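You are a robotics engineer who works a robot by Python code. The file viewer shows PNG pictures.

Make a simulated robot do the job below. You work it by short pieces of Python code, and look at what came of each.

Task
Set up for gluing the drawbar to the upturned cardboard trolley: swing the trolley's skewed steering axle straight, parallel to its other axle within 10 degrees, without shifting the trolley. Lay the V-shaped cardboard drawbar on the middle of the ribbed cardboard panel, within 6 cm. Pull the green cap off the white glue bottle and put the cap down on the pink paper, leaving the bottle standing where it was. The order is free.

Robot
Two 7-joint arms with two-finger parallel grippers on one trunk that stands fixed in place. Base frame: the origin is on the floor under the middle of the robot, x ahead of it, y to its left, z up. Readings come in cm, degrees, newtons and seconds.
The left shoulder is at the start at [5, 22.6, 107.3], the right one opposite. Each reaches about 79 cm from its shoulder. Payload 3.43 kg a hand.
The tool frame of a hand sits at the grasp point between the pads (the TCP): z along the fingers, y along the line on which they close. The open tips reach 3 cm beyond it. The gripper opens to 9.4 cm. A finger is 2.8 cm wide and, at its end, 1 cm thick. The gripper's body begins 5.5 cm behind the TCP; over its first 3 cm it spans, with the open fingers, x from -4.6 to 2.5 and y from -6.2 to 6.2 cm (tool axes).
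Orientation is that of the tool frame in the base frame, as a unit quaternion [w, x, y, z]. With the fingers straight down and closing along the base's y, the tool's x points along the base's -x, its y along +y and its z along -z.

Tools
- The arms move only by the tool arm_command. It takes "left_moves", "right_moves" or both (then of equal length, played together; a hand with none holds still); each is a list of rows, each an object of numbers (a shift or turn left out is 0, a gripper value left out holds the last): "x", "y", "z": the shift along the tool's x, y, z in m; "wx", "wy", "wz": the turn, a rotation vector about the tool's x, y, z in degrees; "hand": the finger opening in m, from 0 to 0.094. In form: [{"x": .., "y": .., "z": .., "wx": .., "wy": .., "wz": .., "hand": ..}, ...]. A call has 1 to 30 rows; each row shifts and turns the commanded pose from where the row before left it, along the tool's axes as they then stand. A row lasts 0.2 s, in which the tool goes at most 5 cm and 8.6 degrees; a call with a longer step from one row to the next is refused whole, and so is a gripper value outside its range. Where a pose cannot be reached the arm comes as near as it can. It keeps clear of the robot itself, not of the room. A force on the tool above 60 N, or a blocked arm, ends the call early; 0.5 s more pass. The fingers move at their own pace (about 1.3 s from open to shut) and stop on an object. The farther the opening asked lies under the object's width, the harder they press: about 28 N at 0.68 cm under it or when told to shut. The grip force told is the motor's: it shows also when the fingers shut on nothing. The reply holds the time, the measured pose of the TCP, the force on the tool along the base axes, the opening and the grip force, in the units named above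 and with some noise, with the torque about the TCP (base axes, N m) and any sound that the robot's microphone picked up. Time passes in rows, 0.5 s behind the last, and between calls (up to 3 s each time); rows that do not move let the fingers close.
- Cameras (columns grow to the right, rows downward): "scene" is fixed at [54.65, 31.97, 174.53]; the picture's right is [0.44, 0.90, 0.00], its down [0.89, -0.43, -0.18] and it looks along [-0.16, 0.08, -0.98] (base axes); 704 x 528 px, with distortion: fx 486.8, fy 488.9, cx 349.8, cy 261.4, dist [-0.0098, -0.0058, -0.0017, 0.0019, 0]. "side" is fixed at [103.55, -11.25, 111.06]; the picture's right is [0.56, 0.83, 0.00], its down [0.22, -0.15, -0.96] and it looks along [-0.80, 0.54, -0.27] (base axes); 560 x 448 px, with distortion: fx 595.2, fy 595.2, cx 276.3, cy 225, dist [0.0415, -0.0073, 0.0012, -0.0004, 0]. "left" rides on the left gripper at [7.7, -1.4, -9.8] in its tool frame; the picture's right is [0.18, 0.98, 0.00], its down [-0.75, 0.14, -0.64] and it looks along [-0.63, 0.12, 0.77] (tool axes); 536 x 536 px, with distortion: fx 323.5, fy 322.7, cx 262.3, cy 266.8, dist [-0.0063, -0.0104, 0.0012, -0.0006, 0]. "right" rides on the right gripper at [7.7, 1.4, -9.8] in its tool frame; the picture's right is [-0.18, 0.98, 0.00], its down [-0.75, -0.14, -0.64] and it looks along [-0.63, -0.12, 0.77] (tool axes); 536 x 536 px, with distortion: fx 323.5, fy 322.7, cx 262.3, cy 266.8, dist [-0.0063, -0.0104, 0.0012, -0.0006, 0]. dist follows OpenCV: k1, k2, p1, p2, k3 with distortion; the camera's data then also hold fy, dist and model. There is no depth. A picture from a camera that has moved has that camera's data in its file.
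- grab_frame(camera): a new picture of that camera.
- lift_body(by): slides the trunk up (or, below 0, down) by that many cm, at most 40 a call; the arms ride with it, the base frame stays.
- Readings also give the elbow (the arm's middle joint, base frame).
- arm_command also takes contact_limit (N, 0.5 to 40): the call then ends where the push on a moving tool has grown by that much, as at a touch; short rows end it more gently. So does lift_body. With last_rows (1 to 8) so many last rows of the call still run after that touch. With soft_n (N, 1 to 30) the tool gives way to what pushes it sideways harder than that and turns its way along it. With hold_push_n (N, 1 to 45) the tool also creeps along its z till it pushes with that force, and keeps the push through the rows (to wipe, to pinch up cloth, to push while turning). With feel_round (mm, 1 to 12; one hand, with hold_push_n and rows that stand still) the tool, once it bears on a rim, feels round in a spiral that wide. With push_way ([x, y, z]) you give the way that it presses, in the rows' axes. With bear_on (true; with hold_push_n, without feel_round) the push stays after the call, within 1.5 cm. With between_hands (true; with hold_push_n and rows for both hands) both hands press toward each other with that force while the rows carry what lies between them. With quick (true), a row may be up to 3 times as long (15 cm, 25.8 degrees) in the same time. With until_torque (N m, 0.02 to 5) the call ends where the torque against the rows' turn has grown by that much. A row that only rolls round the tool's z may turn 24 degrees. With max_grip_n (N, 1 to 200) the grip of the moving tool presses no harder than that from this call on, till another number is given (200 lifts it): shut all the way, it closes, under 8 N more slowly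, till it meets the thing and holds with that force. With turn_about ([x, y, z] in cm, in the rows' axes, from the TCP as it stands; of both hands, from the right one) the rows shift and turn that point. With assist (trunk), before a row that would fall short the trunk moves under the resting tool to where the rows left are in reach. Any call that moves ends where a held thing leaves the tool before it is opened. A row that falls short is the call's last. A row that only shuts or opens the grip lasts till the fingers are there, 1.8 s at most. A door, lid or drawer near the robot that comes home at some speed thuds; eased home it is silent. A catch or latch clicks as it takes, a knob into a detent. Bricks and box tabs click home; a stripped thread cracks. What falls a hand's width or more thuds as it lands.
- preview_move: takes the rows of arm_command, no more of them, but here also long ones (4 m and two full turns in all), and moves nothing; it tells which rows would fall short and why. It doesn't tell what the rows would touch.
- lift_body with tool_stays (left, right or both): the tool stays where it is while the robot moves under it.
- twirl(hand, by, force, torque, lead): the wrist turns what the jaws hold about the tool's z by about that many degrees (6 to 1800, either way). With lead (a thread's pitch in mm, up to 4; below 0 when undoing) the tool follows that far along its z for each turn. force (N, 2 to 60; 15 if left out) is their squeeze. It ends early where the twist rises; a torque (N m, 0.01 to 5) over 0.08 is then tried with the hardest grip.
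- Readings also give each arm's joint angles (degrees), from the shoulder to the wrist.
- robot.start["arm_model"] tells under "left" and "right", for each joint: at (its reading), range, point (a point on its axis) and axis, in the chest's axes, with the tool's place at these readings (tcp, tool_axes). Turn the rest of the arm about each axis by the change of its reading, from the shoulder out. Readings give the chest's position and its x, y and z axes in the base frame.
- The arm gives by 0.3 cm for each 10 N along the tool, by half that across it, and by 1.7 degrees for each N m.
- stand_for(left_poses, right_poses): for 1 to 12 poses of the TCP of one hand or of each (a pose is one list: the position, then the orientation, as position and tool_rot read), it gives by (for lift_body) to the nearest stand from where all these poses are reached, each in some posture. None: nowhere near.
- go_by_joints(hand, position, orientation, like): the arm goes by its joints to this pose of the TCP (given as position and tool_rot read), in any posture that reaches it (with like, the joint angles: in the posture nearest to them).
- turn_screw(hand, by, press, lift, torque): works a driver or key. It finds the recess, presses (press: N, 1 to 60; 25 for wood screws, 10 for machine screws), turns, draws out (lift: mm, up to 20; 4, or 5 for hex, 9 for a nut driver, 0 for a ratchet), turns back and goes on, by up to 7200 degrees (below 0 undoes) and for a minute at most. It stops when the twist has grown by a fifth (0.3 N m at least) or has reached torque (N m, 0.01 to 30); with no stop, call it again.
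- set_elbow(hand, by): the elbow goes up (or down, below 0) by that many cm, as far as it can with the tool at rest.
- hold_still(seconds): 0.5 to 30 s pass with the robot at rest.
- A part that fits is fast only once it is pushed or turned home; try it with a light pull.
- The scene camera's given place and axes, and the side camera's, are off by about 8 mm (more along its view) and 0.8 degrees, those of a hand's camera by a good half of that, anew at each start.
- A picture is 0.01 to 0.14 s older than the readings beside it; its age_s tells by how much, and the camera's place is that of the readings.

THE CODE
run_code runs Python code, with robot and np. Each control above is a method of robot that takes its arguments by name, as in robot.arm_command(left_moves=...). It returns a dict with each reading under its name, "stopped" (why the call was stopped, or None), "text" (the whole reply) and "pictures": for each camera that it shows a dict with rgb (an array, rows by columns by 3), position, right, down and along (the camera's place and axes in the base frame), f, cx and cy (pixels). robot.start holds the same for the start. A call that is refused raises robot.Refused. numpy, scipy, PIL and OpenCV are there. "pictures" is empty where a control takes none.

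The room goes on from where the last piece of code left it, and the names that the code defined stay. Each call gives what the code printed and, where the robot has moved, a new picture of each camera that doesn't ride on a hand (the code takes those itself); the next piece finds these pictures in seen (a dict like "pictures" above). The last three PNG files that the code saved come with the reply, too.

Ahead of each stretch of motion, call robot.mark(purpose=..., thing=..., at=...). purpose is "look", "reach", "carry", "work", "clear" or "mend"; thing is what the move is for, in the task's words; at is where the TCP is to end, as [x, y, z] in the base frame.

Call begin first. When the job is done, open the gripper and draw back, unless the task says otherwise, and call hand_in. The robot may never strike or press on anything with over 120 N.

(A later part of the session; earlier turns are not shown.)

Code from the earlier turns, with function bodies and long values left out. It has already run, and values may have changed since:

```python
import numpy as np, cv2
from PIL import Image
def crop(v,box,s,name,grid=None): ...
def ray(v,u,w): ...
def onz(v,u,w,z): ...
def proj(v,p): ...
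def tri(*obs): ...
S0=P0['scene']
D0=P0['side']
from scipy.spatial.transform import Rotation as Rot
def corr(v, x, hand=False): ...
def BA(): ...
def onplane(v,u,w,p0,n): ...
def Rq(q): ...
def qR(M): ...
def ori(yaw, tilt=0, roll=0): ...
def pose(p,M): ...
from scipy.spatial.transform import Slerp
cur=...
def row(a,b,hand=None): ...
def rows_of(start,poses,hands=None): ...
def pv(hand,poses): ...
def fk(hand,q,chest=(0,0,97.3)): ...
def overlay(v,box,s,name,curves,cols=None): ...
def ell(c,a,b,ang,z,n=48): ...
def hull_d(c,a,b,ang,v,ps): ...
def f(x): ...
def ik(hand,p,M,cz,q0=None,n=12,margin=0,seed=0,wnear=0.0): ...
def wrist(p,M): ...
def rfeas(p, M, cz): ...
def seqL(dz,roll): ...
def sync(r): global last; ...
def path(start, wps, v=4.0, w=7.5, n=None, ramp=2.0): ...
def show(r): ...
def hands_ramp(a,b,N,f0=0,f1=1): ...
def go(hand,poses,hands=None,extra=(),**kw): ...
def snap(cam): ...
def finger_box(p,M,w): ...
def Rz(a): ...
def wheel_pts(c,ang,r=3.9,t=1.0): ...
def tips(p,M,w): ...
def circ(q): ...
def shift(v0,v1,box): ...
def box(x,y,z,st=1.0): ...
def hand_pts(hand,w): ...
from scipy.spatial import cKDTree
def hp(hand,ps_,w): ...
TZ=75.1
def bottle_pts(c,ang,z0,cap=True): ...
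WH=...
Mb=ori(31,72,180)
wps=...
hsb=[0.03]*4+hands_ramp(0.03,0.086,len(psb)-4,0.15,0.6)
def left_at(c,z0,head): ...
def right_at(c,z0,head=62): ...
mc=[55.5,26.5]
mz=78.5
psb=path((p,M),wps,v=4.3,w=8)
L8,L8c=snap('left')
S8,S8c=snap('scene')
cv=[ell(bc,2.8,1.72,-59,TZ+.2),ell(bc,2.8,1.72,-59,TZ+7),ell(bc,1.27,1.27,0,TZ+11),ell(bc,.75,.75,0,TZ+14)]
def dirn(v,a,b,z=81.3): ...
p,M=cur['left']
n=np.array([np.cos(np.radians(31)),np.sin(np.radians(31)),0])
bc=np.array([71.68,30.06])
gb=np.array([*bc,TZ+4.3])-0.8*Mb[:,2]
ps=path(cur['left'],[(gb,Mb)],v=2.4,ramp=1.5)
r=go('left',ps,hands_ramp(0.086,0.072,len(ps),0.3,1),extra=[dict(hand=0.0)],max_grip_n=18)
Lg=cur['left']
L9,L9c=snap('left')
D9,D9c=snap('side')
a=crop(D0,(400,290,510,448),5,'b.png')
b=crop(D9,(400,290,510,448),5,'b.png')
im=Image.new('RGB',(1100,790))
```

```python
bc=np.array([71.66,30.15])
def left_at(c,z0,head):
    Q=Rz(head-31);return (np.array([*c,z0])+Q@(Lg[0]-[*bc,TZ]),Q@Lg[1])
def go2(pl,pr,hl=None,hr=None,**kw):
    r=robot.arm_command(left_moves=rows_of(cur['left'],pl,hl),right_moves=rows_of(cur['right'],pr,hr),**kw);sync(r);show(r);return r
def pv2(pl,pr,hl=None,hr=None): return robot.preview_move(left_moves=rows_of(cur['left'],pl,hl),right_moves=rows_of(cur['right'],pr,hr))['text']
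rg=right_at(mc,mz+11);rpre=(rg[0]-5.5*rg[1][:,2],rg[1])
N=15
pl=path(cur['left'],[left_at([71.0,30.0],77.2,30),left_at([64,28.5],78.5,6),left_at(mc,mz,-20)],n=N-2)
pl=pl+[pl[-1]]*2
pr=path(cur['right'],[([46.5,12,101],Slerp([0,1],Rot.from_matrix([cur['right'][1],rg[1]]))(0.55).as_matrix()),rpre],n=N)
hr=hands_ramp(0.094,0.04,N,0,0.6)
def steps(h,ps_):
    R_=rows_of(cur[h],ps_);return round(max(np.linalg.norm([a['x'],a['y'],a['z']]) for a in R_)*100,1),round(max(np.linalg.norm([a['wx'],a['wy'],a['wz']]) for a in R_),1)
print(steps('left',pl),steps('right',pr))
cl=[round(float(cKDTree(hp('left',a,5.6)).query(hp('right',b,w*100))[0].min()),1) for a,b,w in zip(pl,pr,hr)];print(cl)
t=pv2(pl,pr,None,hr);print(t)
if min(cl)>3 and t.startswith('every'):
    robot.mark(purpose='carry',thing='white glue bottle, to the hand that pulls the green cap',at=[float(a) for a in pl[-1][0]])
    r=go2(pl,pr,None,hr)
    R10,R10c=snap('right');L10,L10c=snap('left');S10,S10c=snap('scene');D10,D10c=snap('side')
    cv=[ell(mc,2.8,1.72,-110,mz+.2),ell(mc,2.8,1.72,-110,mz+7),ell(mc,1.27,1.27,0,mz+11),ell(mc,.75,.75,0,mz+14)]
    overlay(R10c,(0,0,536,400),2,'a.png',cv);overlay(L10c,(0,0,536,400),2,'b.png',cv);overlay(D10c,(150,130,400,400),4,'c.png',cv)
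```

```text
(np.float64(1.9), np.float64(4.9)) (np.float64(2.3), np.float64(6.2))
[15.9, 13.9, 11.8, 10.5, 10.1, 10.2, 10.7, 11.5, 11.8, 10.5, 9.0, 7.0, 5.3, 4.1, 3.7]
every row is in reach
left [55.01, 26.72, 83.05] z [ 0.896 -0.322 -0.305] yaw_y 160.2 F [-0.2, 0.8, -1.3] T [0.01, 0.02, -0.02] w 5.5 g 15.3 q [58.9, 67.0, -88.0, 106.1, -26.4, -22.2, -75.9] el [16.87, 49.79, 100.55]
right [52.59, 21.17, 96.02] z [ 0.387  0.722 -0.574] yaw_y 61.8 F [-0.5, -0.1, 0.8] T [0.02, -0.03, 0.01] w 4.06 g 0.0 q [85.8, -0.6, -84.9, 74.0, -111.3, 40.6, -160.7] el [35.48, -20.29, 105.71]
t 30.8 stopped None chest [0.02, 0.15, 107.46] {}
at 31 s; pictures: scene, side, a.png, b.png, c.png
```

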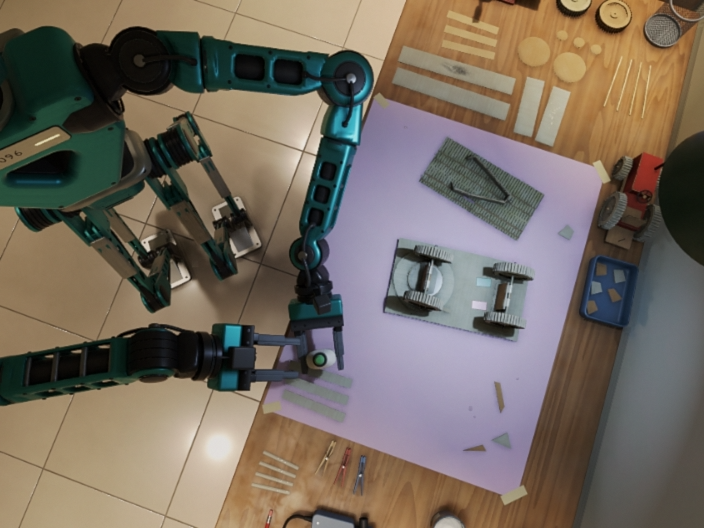

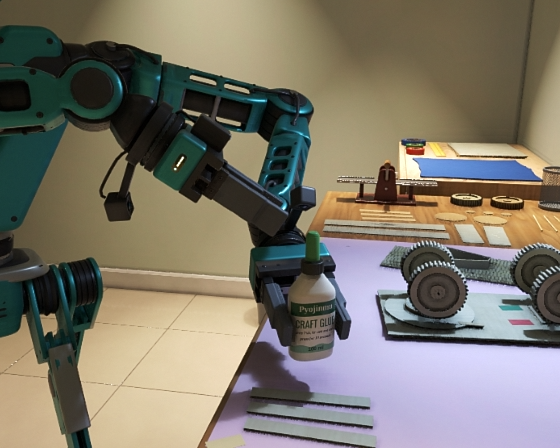

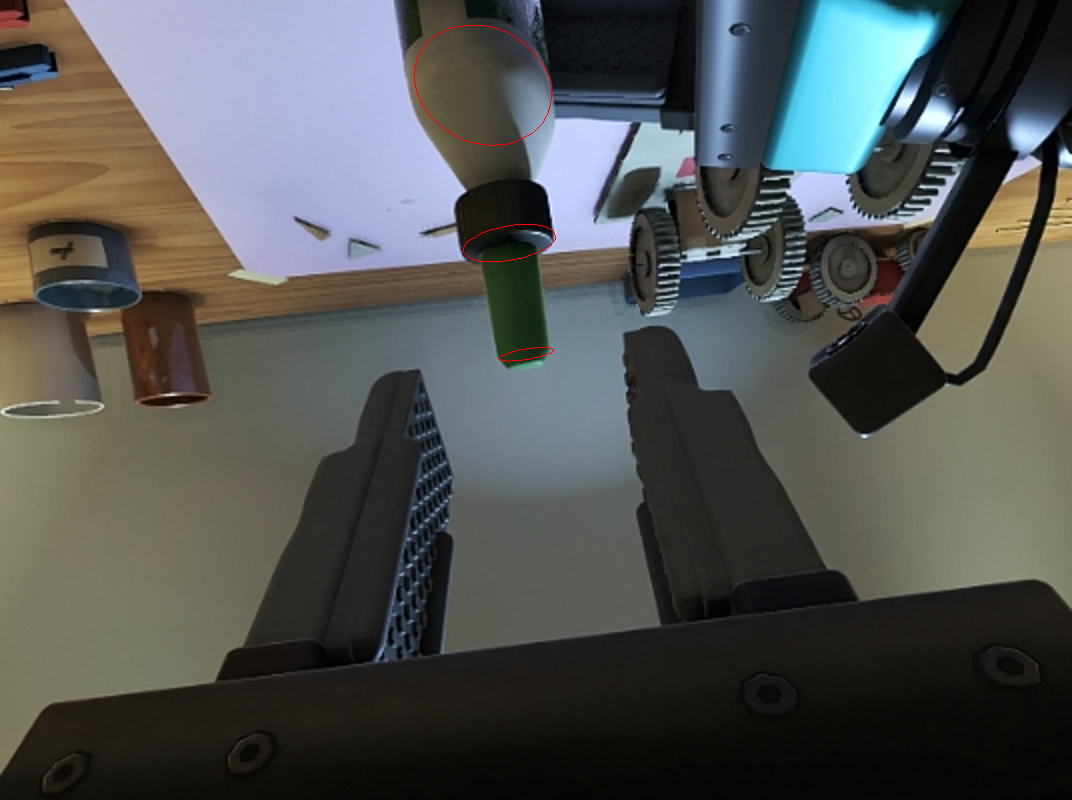

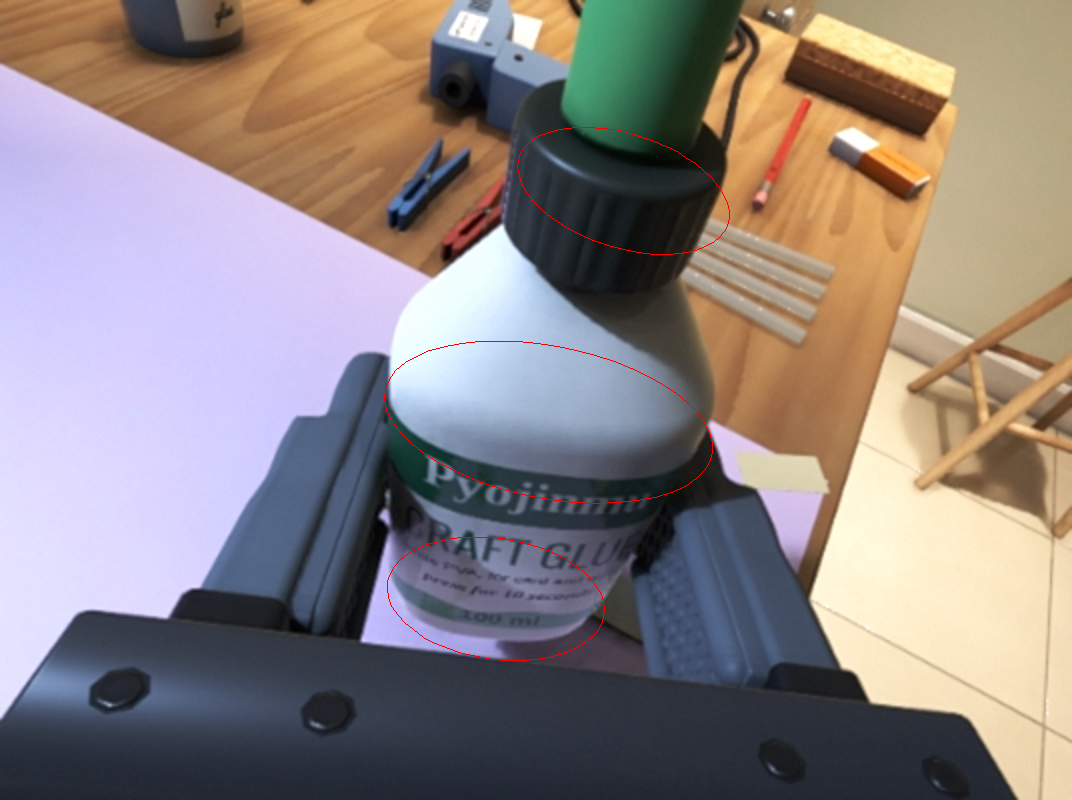

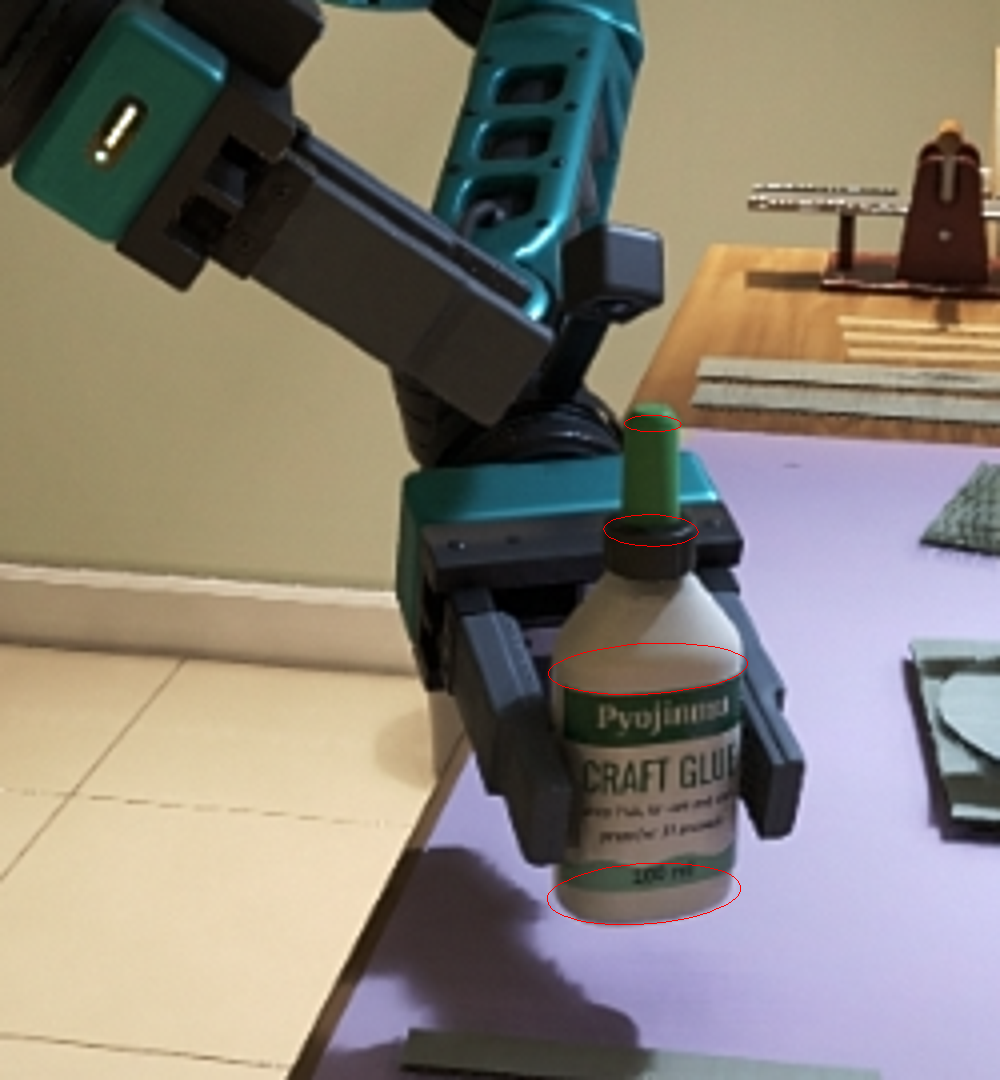

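```python
g=S10['rgb'].astype(int);m=(g[...,1]>g[...,0]+25)&(g[...,1]>g[...,2]+12);m[:345]=0;m[375:]=0;m[:,:305]=0;m[:,335:]=0
ys,xs=np.nonzero(m);print(xs.mean(),ys.mean(),len(xs))
print('top',tri((R10c,261.6,182),(D10c,313,232)))
print('mid',tri((R10c,257.8,153),(D10c,312.5,247),(S10c,xs.mean(),ys.mean())))
print('collar',tri((R10c,252,108),(D10c,312,268),(L10c,306,96)))
p,M=cur['right']
for uv in ((209,185),(312,166)):
    q=onplane(R10c,*uv,p+3*M[:,2],M[:,2]);print('tip',(M.T@(q-p)).round(2))
print('cap in tool',(M.T@(tri((R10c,257.8,153),(D10c,312.5,247))[0]-p)).round(2))
crop(R10,(190,70,350,220),6,'a.png',10);crop(D10,(270,205,345,290),10,'b.png',10);
```

```text
319.5081967213115 359.1803278688525 61
top (array([55.57, 26.46, 92.84]), [0.07, 0.07])
mid (array([55.58, 26.5 , 91.2 ]), [0.02, 0.05, 0.05])
collar (array([55.64, 26.42, 88.96]), [0.24, 0.09, 0.31])
tip [ 1.25 -2.05  3.  ]
tip [1.28 2.37 3.  ]
cap in tool [ 0.46 -0.11  7.72]
at 31 s; pictures: a.png, b.png
```

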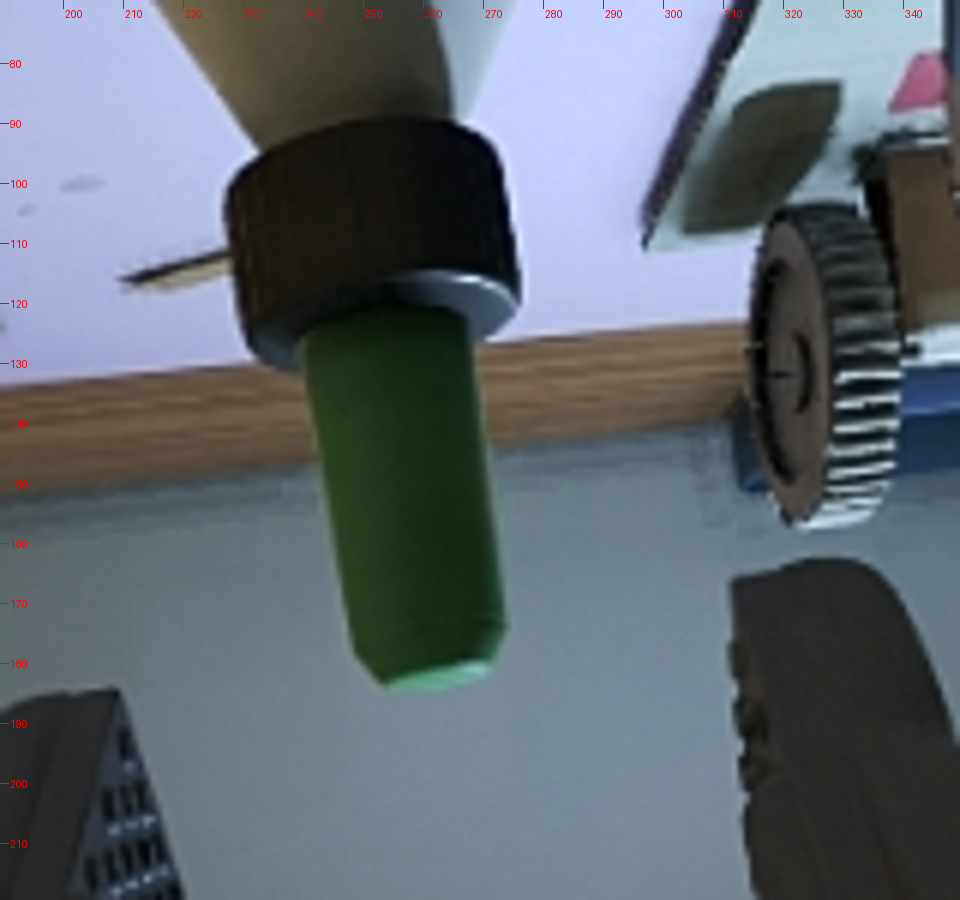

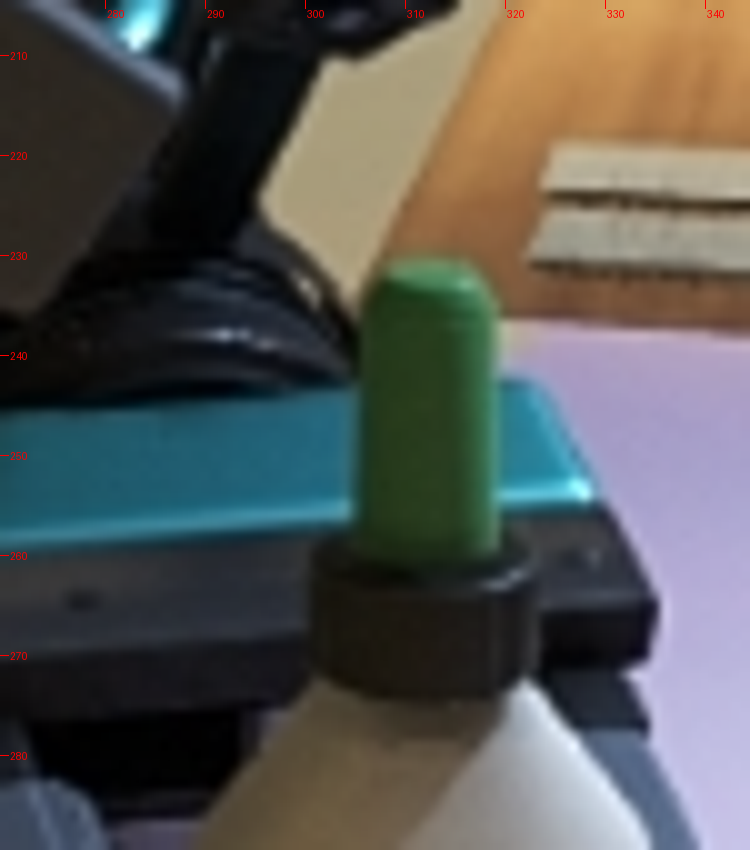

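```python
Mr=ori(62,55);G=np.array([55.62,26.46,91.85]);gr=G-1.9*Mr[:,2]
robot.mark(purpose='reach',thing='green cap',at=[float(a) for a in gr])
ps=path(cur['right'],[(gr,Mr)],v=1.8,ramp=1.5)
r=go('right',ps,hands_ramp(0.04,0.028,len(ps),0.3,1),extra=[dict(hand=0.0)],max_grip_n=18)
R11,R11c=snap('right');L11,L11c=snap('left');D11,D11c=snap('side')
crop(R11,(130,60,400,330),4,'a.png',20);crop(L11,(100,0,450,330),3,'b.png',20);crop(D11,(240,180,380,370),6,'c.png',10);
```

```text
left [55.02, 26.72, 83.05] z [ 0.897 -0.319 -0.305] yaw_y 160.4 F [0.1, 0.5, -1.6] T [-0.03, -0.03, 0.02] w 5.5 g 15.3 q [58.9, 67.0, -88.0, 106.1, -26.4, -22.2, -75.8] el [16.87, 49.79, 100.55]
right [54.76, 24.85, 93.1] z [ 0.382  0.722 -0.576] yaw_y 62.0 F [-0.6, 0.0, -0.1] T [0.0, -0.02, 0.01] w 1.58 g 15.7 q [82.6, -10.3, -85.5, 57.3, -106.4, 36.5, -171.1] el [34.38, -15.16, 103.74]
t 33.0 stopped None chest [0.02, 0.14, 107.46] {}
at 33 s; pictures: scene, side, a.png, b.png, c.png
```

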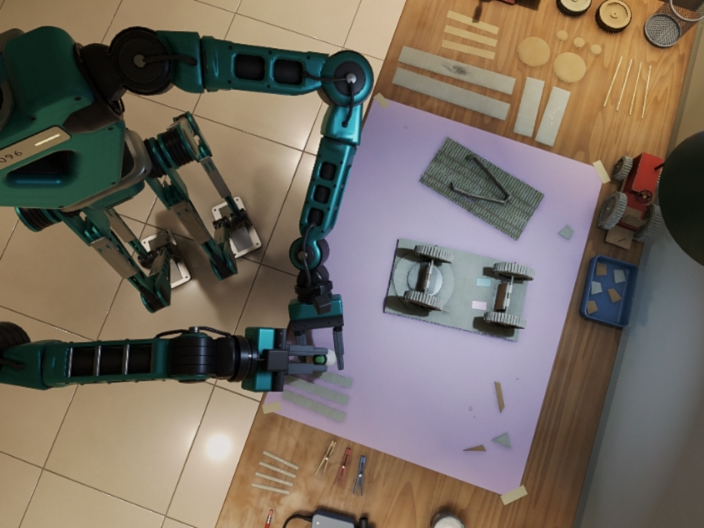

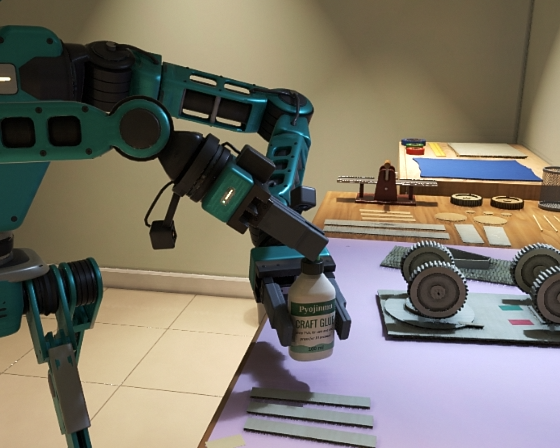

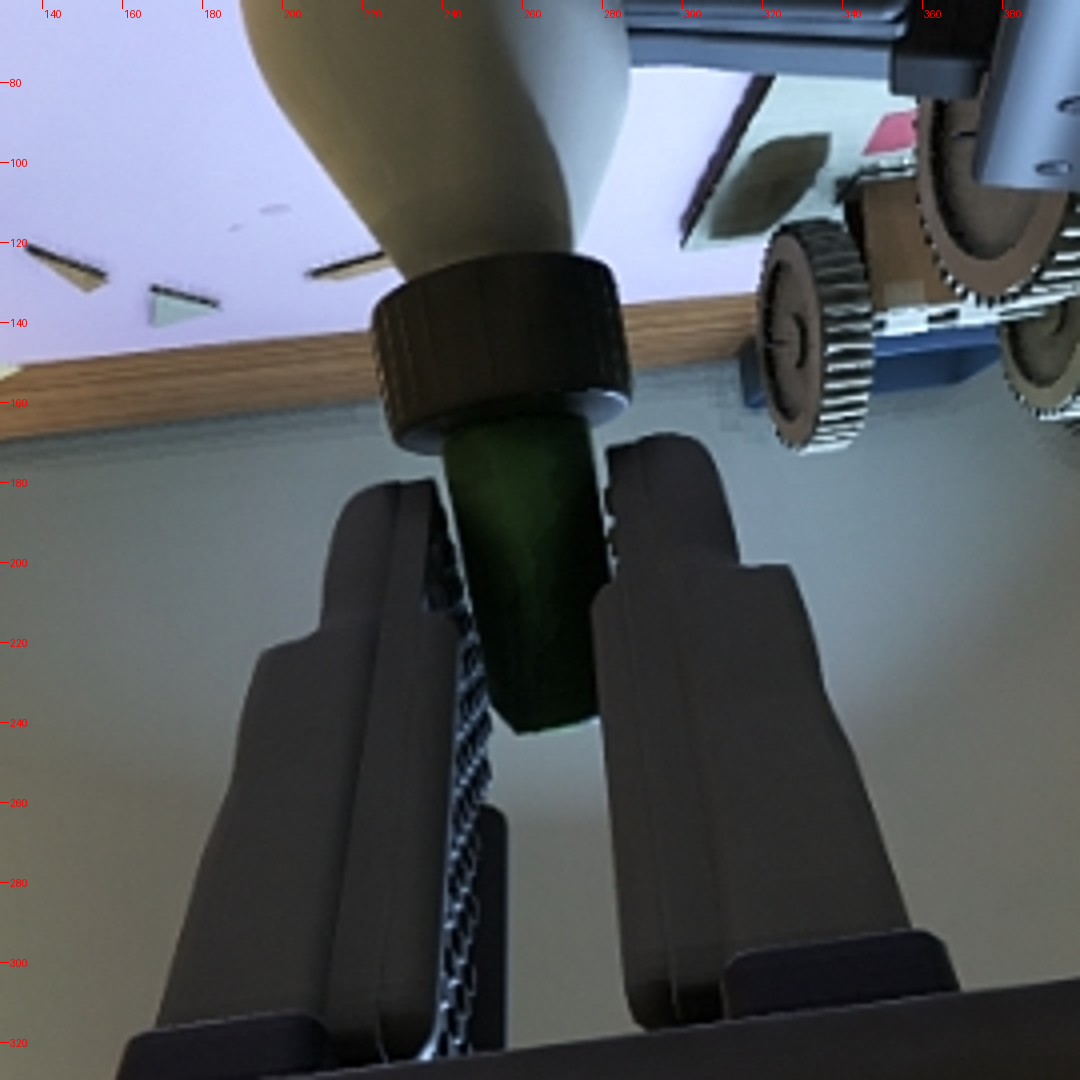

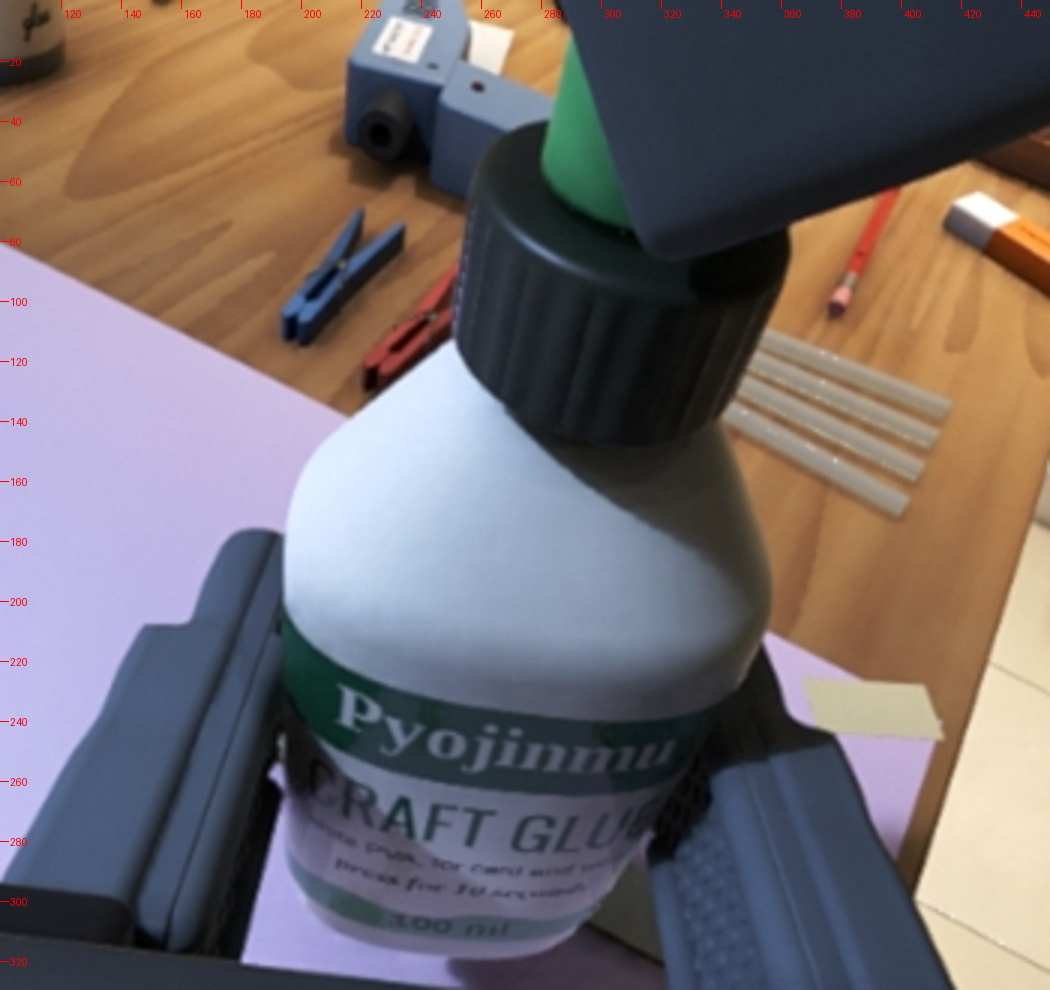

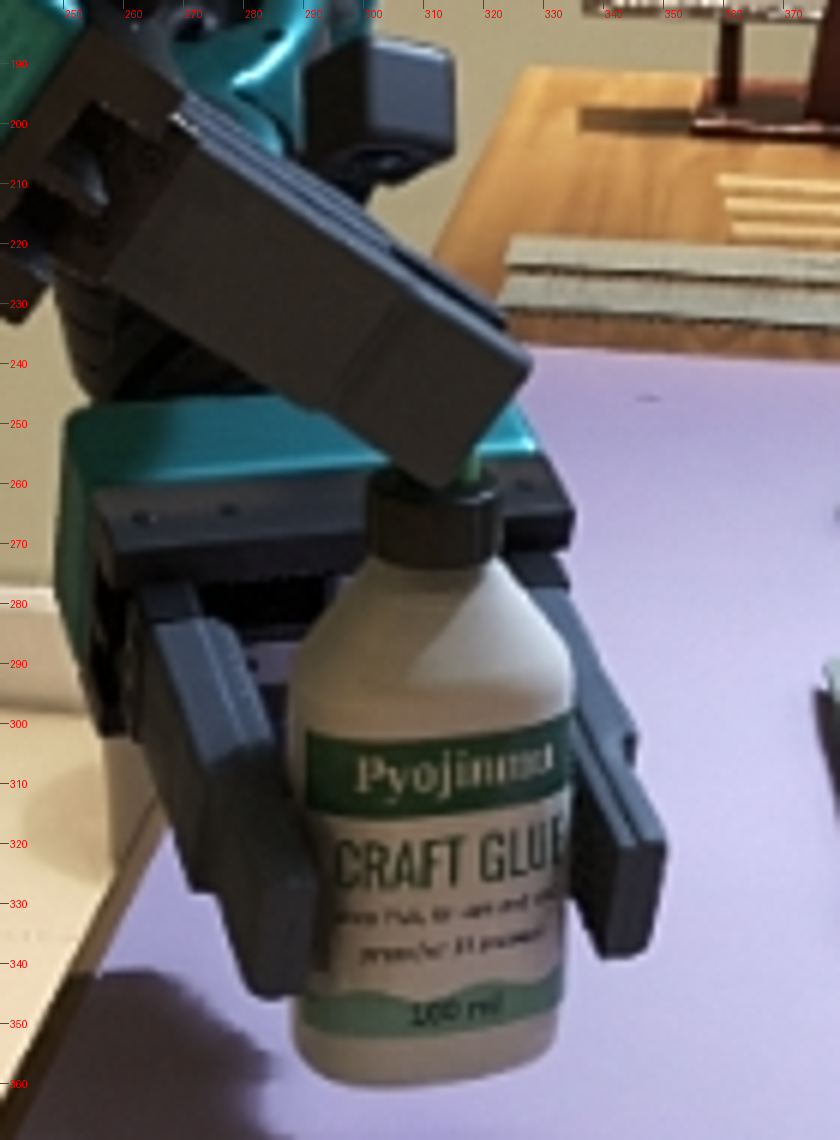

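```python
Rg=cur['right'];rim0=np.array([55.58,26.48,89.6])
def right_at(c,z0,dh=0):
    Q=Rz(dh);return (np.array([*c,z0])+Q@(Rg[0]-rim0),Q@Rg[1])
pull=[(Rg[0]+[0,0,d],Rg[1]) for d in (0.2,0.5,0.9,1.4,2.1,2.9,3.6,4.1,4.3)]
t=pv('right',pull)['text'];print(t)
Ls=[cur['left']]+[left_at([66,33],79,-20)]*4
Rs=[pull[-1],right_at([54,26.5],92),right_at([52.5,27],85),right_at([51.5,27.5],TZ+3),right_at([51.5,27.5],TZ)]
print(pv2(Ls,Rs))
if t.startswith('every'):
    robot.mark(purpose='work',thing='green cap',at=[float(a) for a in pull[-1][0]])
    r=go('right',pull)
    R12,R12c=snap('right');L12,L12c=snap('left');D12,D12c=snap('side')
    crop(R12,(130,0,400,330),3,'a.png',20);crop(L12,(100,0,450,330),3,'b.png',20);crop(D12,(240,150,380,370),5,'c.png',10);print(r['text'][-600:])
```

```text
every row is in reach
every row is in reach
left [55.02, 26.71, 83.05] z [ 0.897 -0.319 -0.305] yaw_y 160.4 F [-0.5, 0.2, -1.4] T [-0.04, 0.04, 0.01] w 5.5 g 15.4 q [58.9, 67.0, -88.0, 106.1, -26.4, -22.2, -75.9] el [16.87, 49.79, 100.55]
right [54.96, 24.87, 97.41] z [ 0.382  0.722 -0.576] yaw_y 62.0 F [0.6, -0.1, -0.8] T [-0.02, 0.01, -0.04] w 1.57 g 16.4 q [86.9, -10.5, -82.9, 57.3, -103.3, 40.2, -171.8] el [34.37, -14.73, 105.95]
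t 35.1 stopped None chest [0.02, 0.14, 107.46] {'heard': 'pop'}
.1, -26.4, -22.2, -75.9]
left_elbow: [16.87, 49.79, 100.55]
right_position: [54.96, 24.87, 97.41]
right_tool_rot: [0.394, -0.457, 0.761, 0.238]
right_wrist_force: [0.6, -0.1, -0.8]
right_wrist_torque: [-0.02, 0.01, -0.04]
right_grip_width: 1.57
right_finger_force: 16.4
right_joint angles: [86.9, -10.5, -82.9, 57.3, -103.3, 40.2, -171.8]
right_elbow: [34.37, -14.73, 105.95]
right joints allow a turn about the tool's z of: [290.0, 0.0]
trunk travel left (down, up): [-10.1, 16.6]
chest position: [0.02, 0.14, 107.46]
chest axes: [[1.0, 0.0, -0.0001], [0.0, 1.0, 0.0], [0.0001, 0.0, 1.0]]
heard: pop
at 35 s; pictures: scene, side, a.png, b.png, c.png
```

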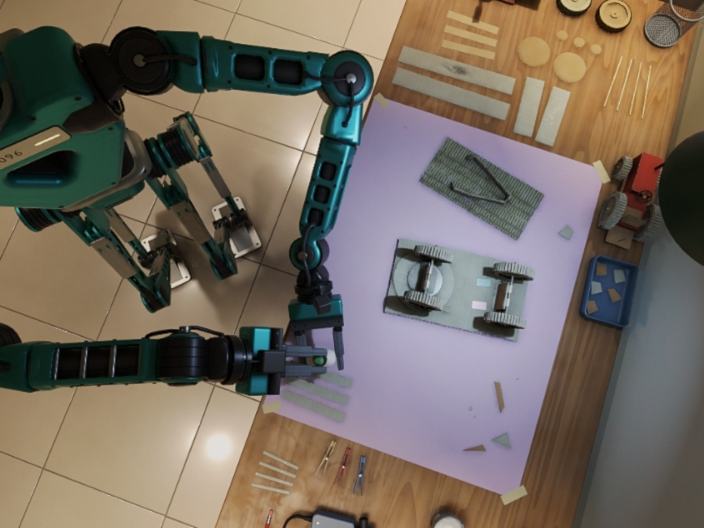

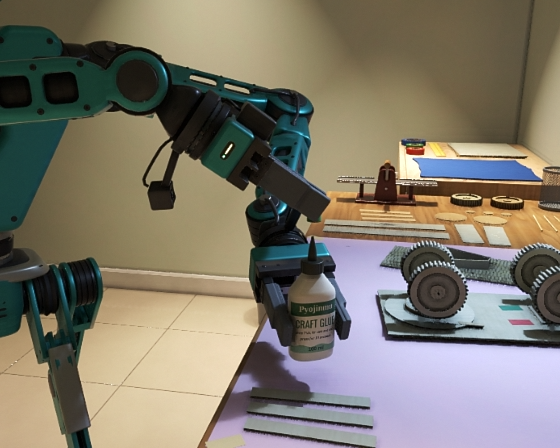

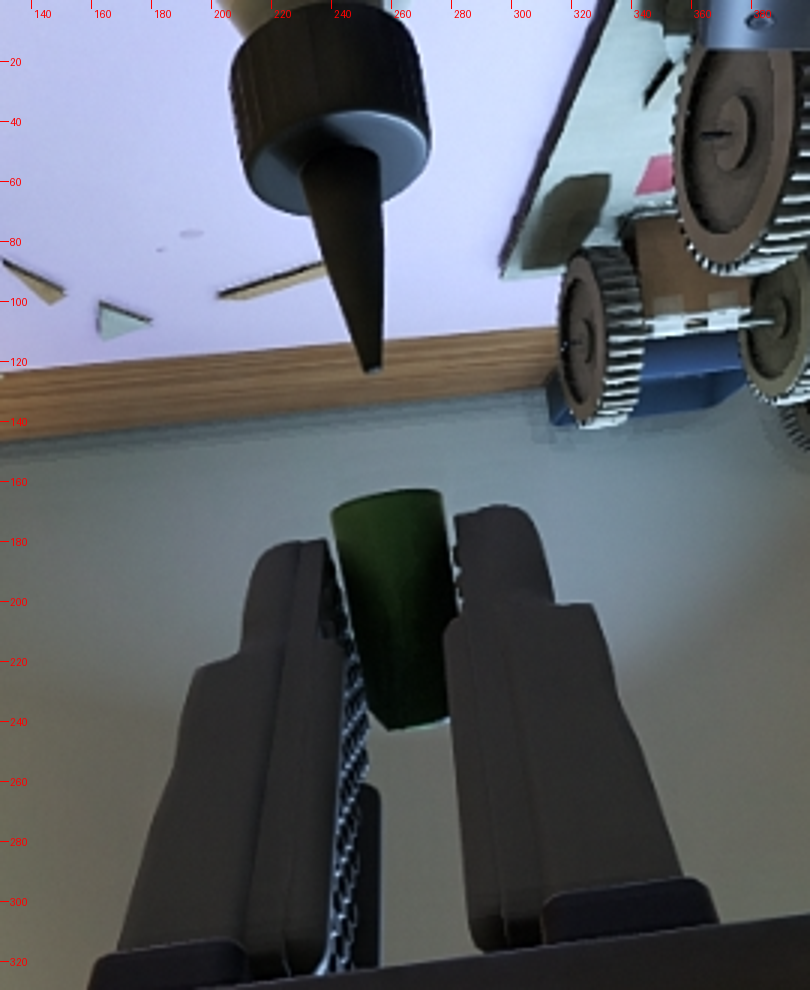

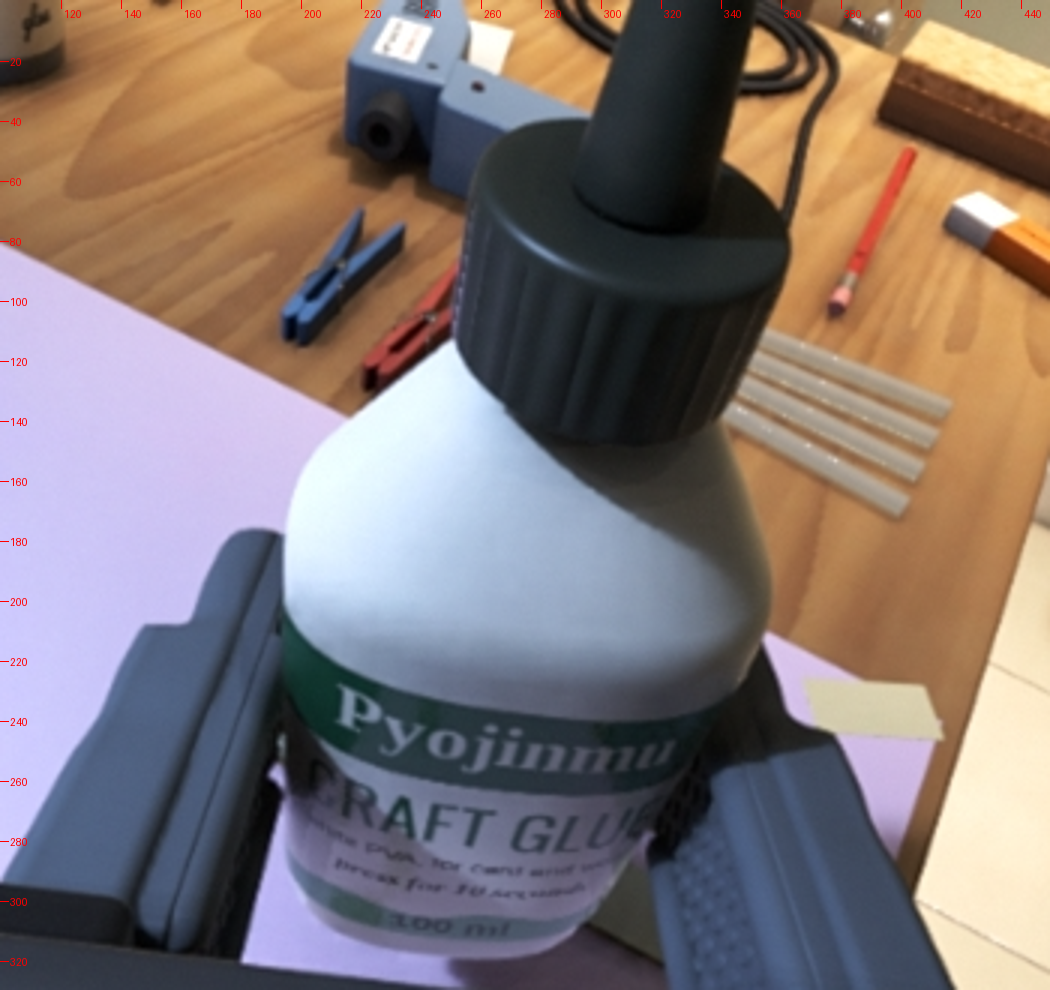

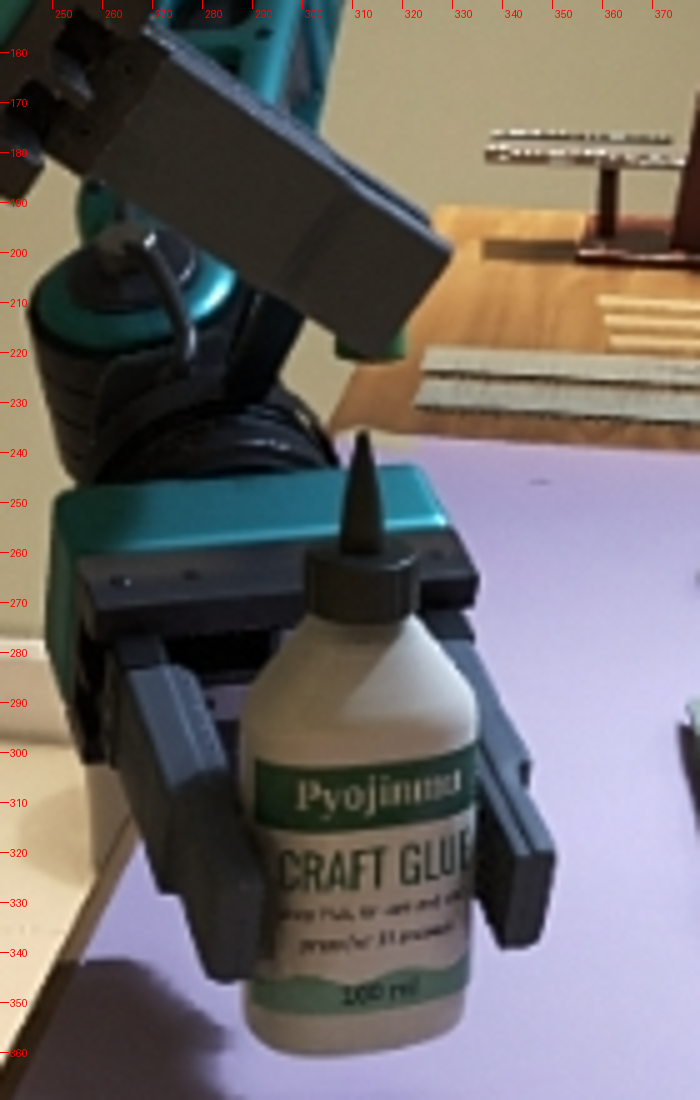

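```python
spot=[51.5,27.5]
N=15
pl=path(cur['left'],[left_at([67.5,32.5],78.5,-20)],n=8);pl=pl+[pl[-1]]*(N-8)
pr=path(cur['right'],[right_at([53.3,25.8],93),right_at([51.8,26.8],85),right_at(spot,TZ+0.9)],n=N-2,ramp=2.5);pr=[cur['right']]*2+pr
print(steps('left',pl),steps('right',pr))
cl=[round(float(cKDTree(hp('left',a,5.6)).query(hp('right',b,1.6))[0].min()),1) for a,b in zip(pl,pr)];print(cl)
cw=[round(float(cKDTree(WH).query(hp('left',a,5.6))[0].min()),1) for a in pl];print(cw)
print('right low',hp('right',right_at(spot,TZ),1.6)[:,2].min())
t=pv2(pl+[pl[-1]],pr+[right_at(spot,TZ-0.3)]);print(t)
if min(cl)>=3 and min(cw)>3 and t.startswith('every'):
    robot.mark(purpose='carry',thing='green cap',at=[float(a) for a in right_at(spot,TZ)[0]])
    r=go2(pl,pr)
    R13,R13c=snap('right');D13,D13c=snap('side')
    crop(R13,(130,0,400,330),3,'a.png',20);crop(D13,(230,290,370,400),8,'c.png',10)
```

```text
(np.float64(2.2), np.float64(0.1)) (np.float64(1.9), np.float64(0.0))
[3.9, 3.1, 2.6, 4.1, 4.9, 4.9, 4.9, 4.3, 4.0, 3.8, 3.6, 3.9, 4.7, 5.5, 5.7]
[10.6, 9.4, 7.9, 6.6, 5.8, 5.4, 4.4, 4.2, 4.2, 4.2, 4.2, 4.2, 4.2, 4.2, 4.2]
right low 75.58835325298794
every row is in reach
at 35 s; pictures: scene, side
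```

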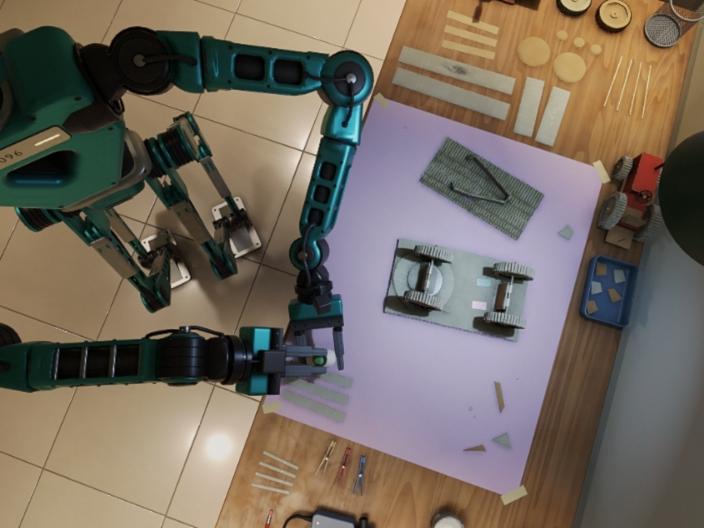

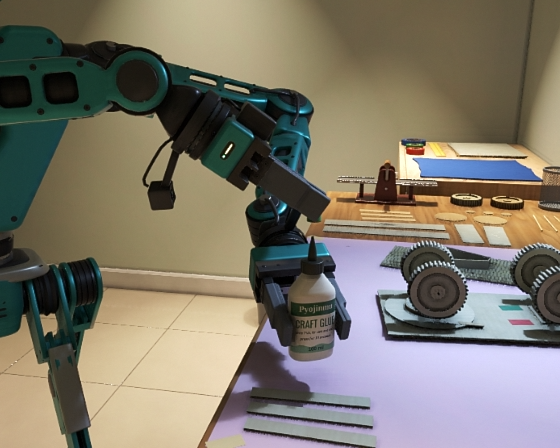

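```python
pr=path(cur['right'],[right_at([53.6,24.8],93.3),right_at([51.6,26.0],85),right_at(spot,TZ+0.9)],n=N,ramp=2.5)
cl=[round(float(cKDTree(hp('left',a,5.6)).query(hp('right',b,1.6))[0].min()),1) for a,b in zip(pl,pr)];print(cl)
t=pv2(pl+[pl[-1]],pr+[right_at(spot,TZ-0.3)]);print(t)
if min(cl)>=3 and t.startswith('every'):
    robot.mark(purpose='carry',thing='green cap',at=[float(a) for a in right_at(spot,TZ)[0]])
    r=go2(pl,pr)
    R13,R13c=snap('right');D13,D13c=snap('side')
    crop(R13,(130,0,400,330),3,'a.png',20);crop(D13,(230,290,370,400),8,'c.png',10)
```

```text
[3.9, 2.9, 3.9, 4.4, 3.9, 4.4, 4.8, 4.9, 4.6, 4.3, 4.1, 4.3, 4.9, 5.5, 5.7]
every row is in reach
at 35 s; pictures: scene, side
```

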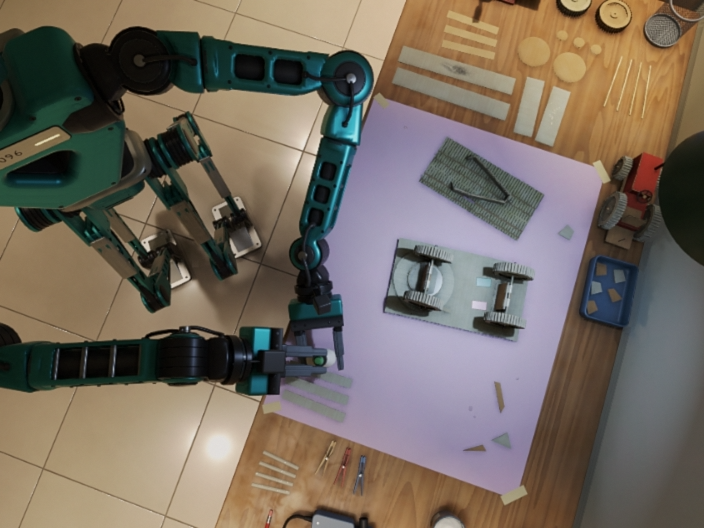

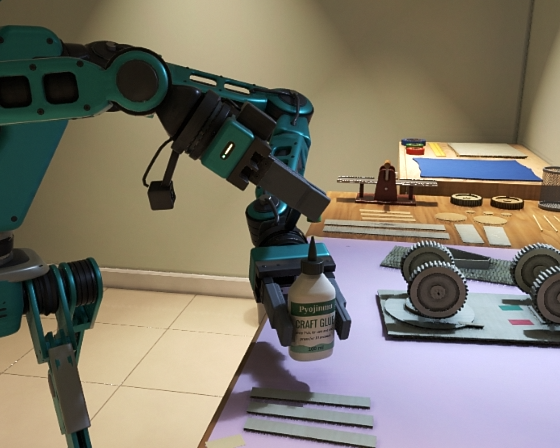

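```python
robot.mark(purpose='carry',thing='green cap',at=[float(a) for a in right_at(spot,TZ)[0]])
r=go2(pl,pr)
R13,R13c=snap('right');D13,D13c=snap('side')
crop(R13,(130,0,400,330),3,'a.png',20);crop(D13,(230,290,370,400),8,'c.png',10);print(right_at(spot,TZ)[0])
```

```text
left [66.62, 32.78, 82.75] z [ 0.894 -0.328 -0.306] yaw_y 159.8 F [0.3, 0.2, -1.5] T [-0.01, -0.01, 0.0] w 5.5 g 15.4 q [59.3, 52.6, -76.8, 70.2, -31.2, 2.8, -73.4] el [22.6, 45.5, 97.42]
right [50.59, 26.01, 79.42] z [ 0.383  0.721 -0.577] yaw_y 62.0 F [-0.1, -0.2, 0.1] T [-0.01, -0.02, -0.01] w 1.58 g 15.6 q [69.9, -12.1, -96.7, 56.6, -124.5, 24.2, -156.9] el [32.51, -14.48, 97.18]
t 38.5 stopped None chest [0.02, 0.15, 107.46] {}
[50.68 25.87 78.6 ]
at 39 s; pictures: scene, side, a.png, c.png
```

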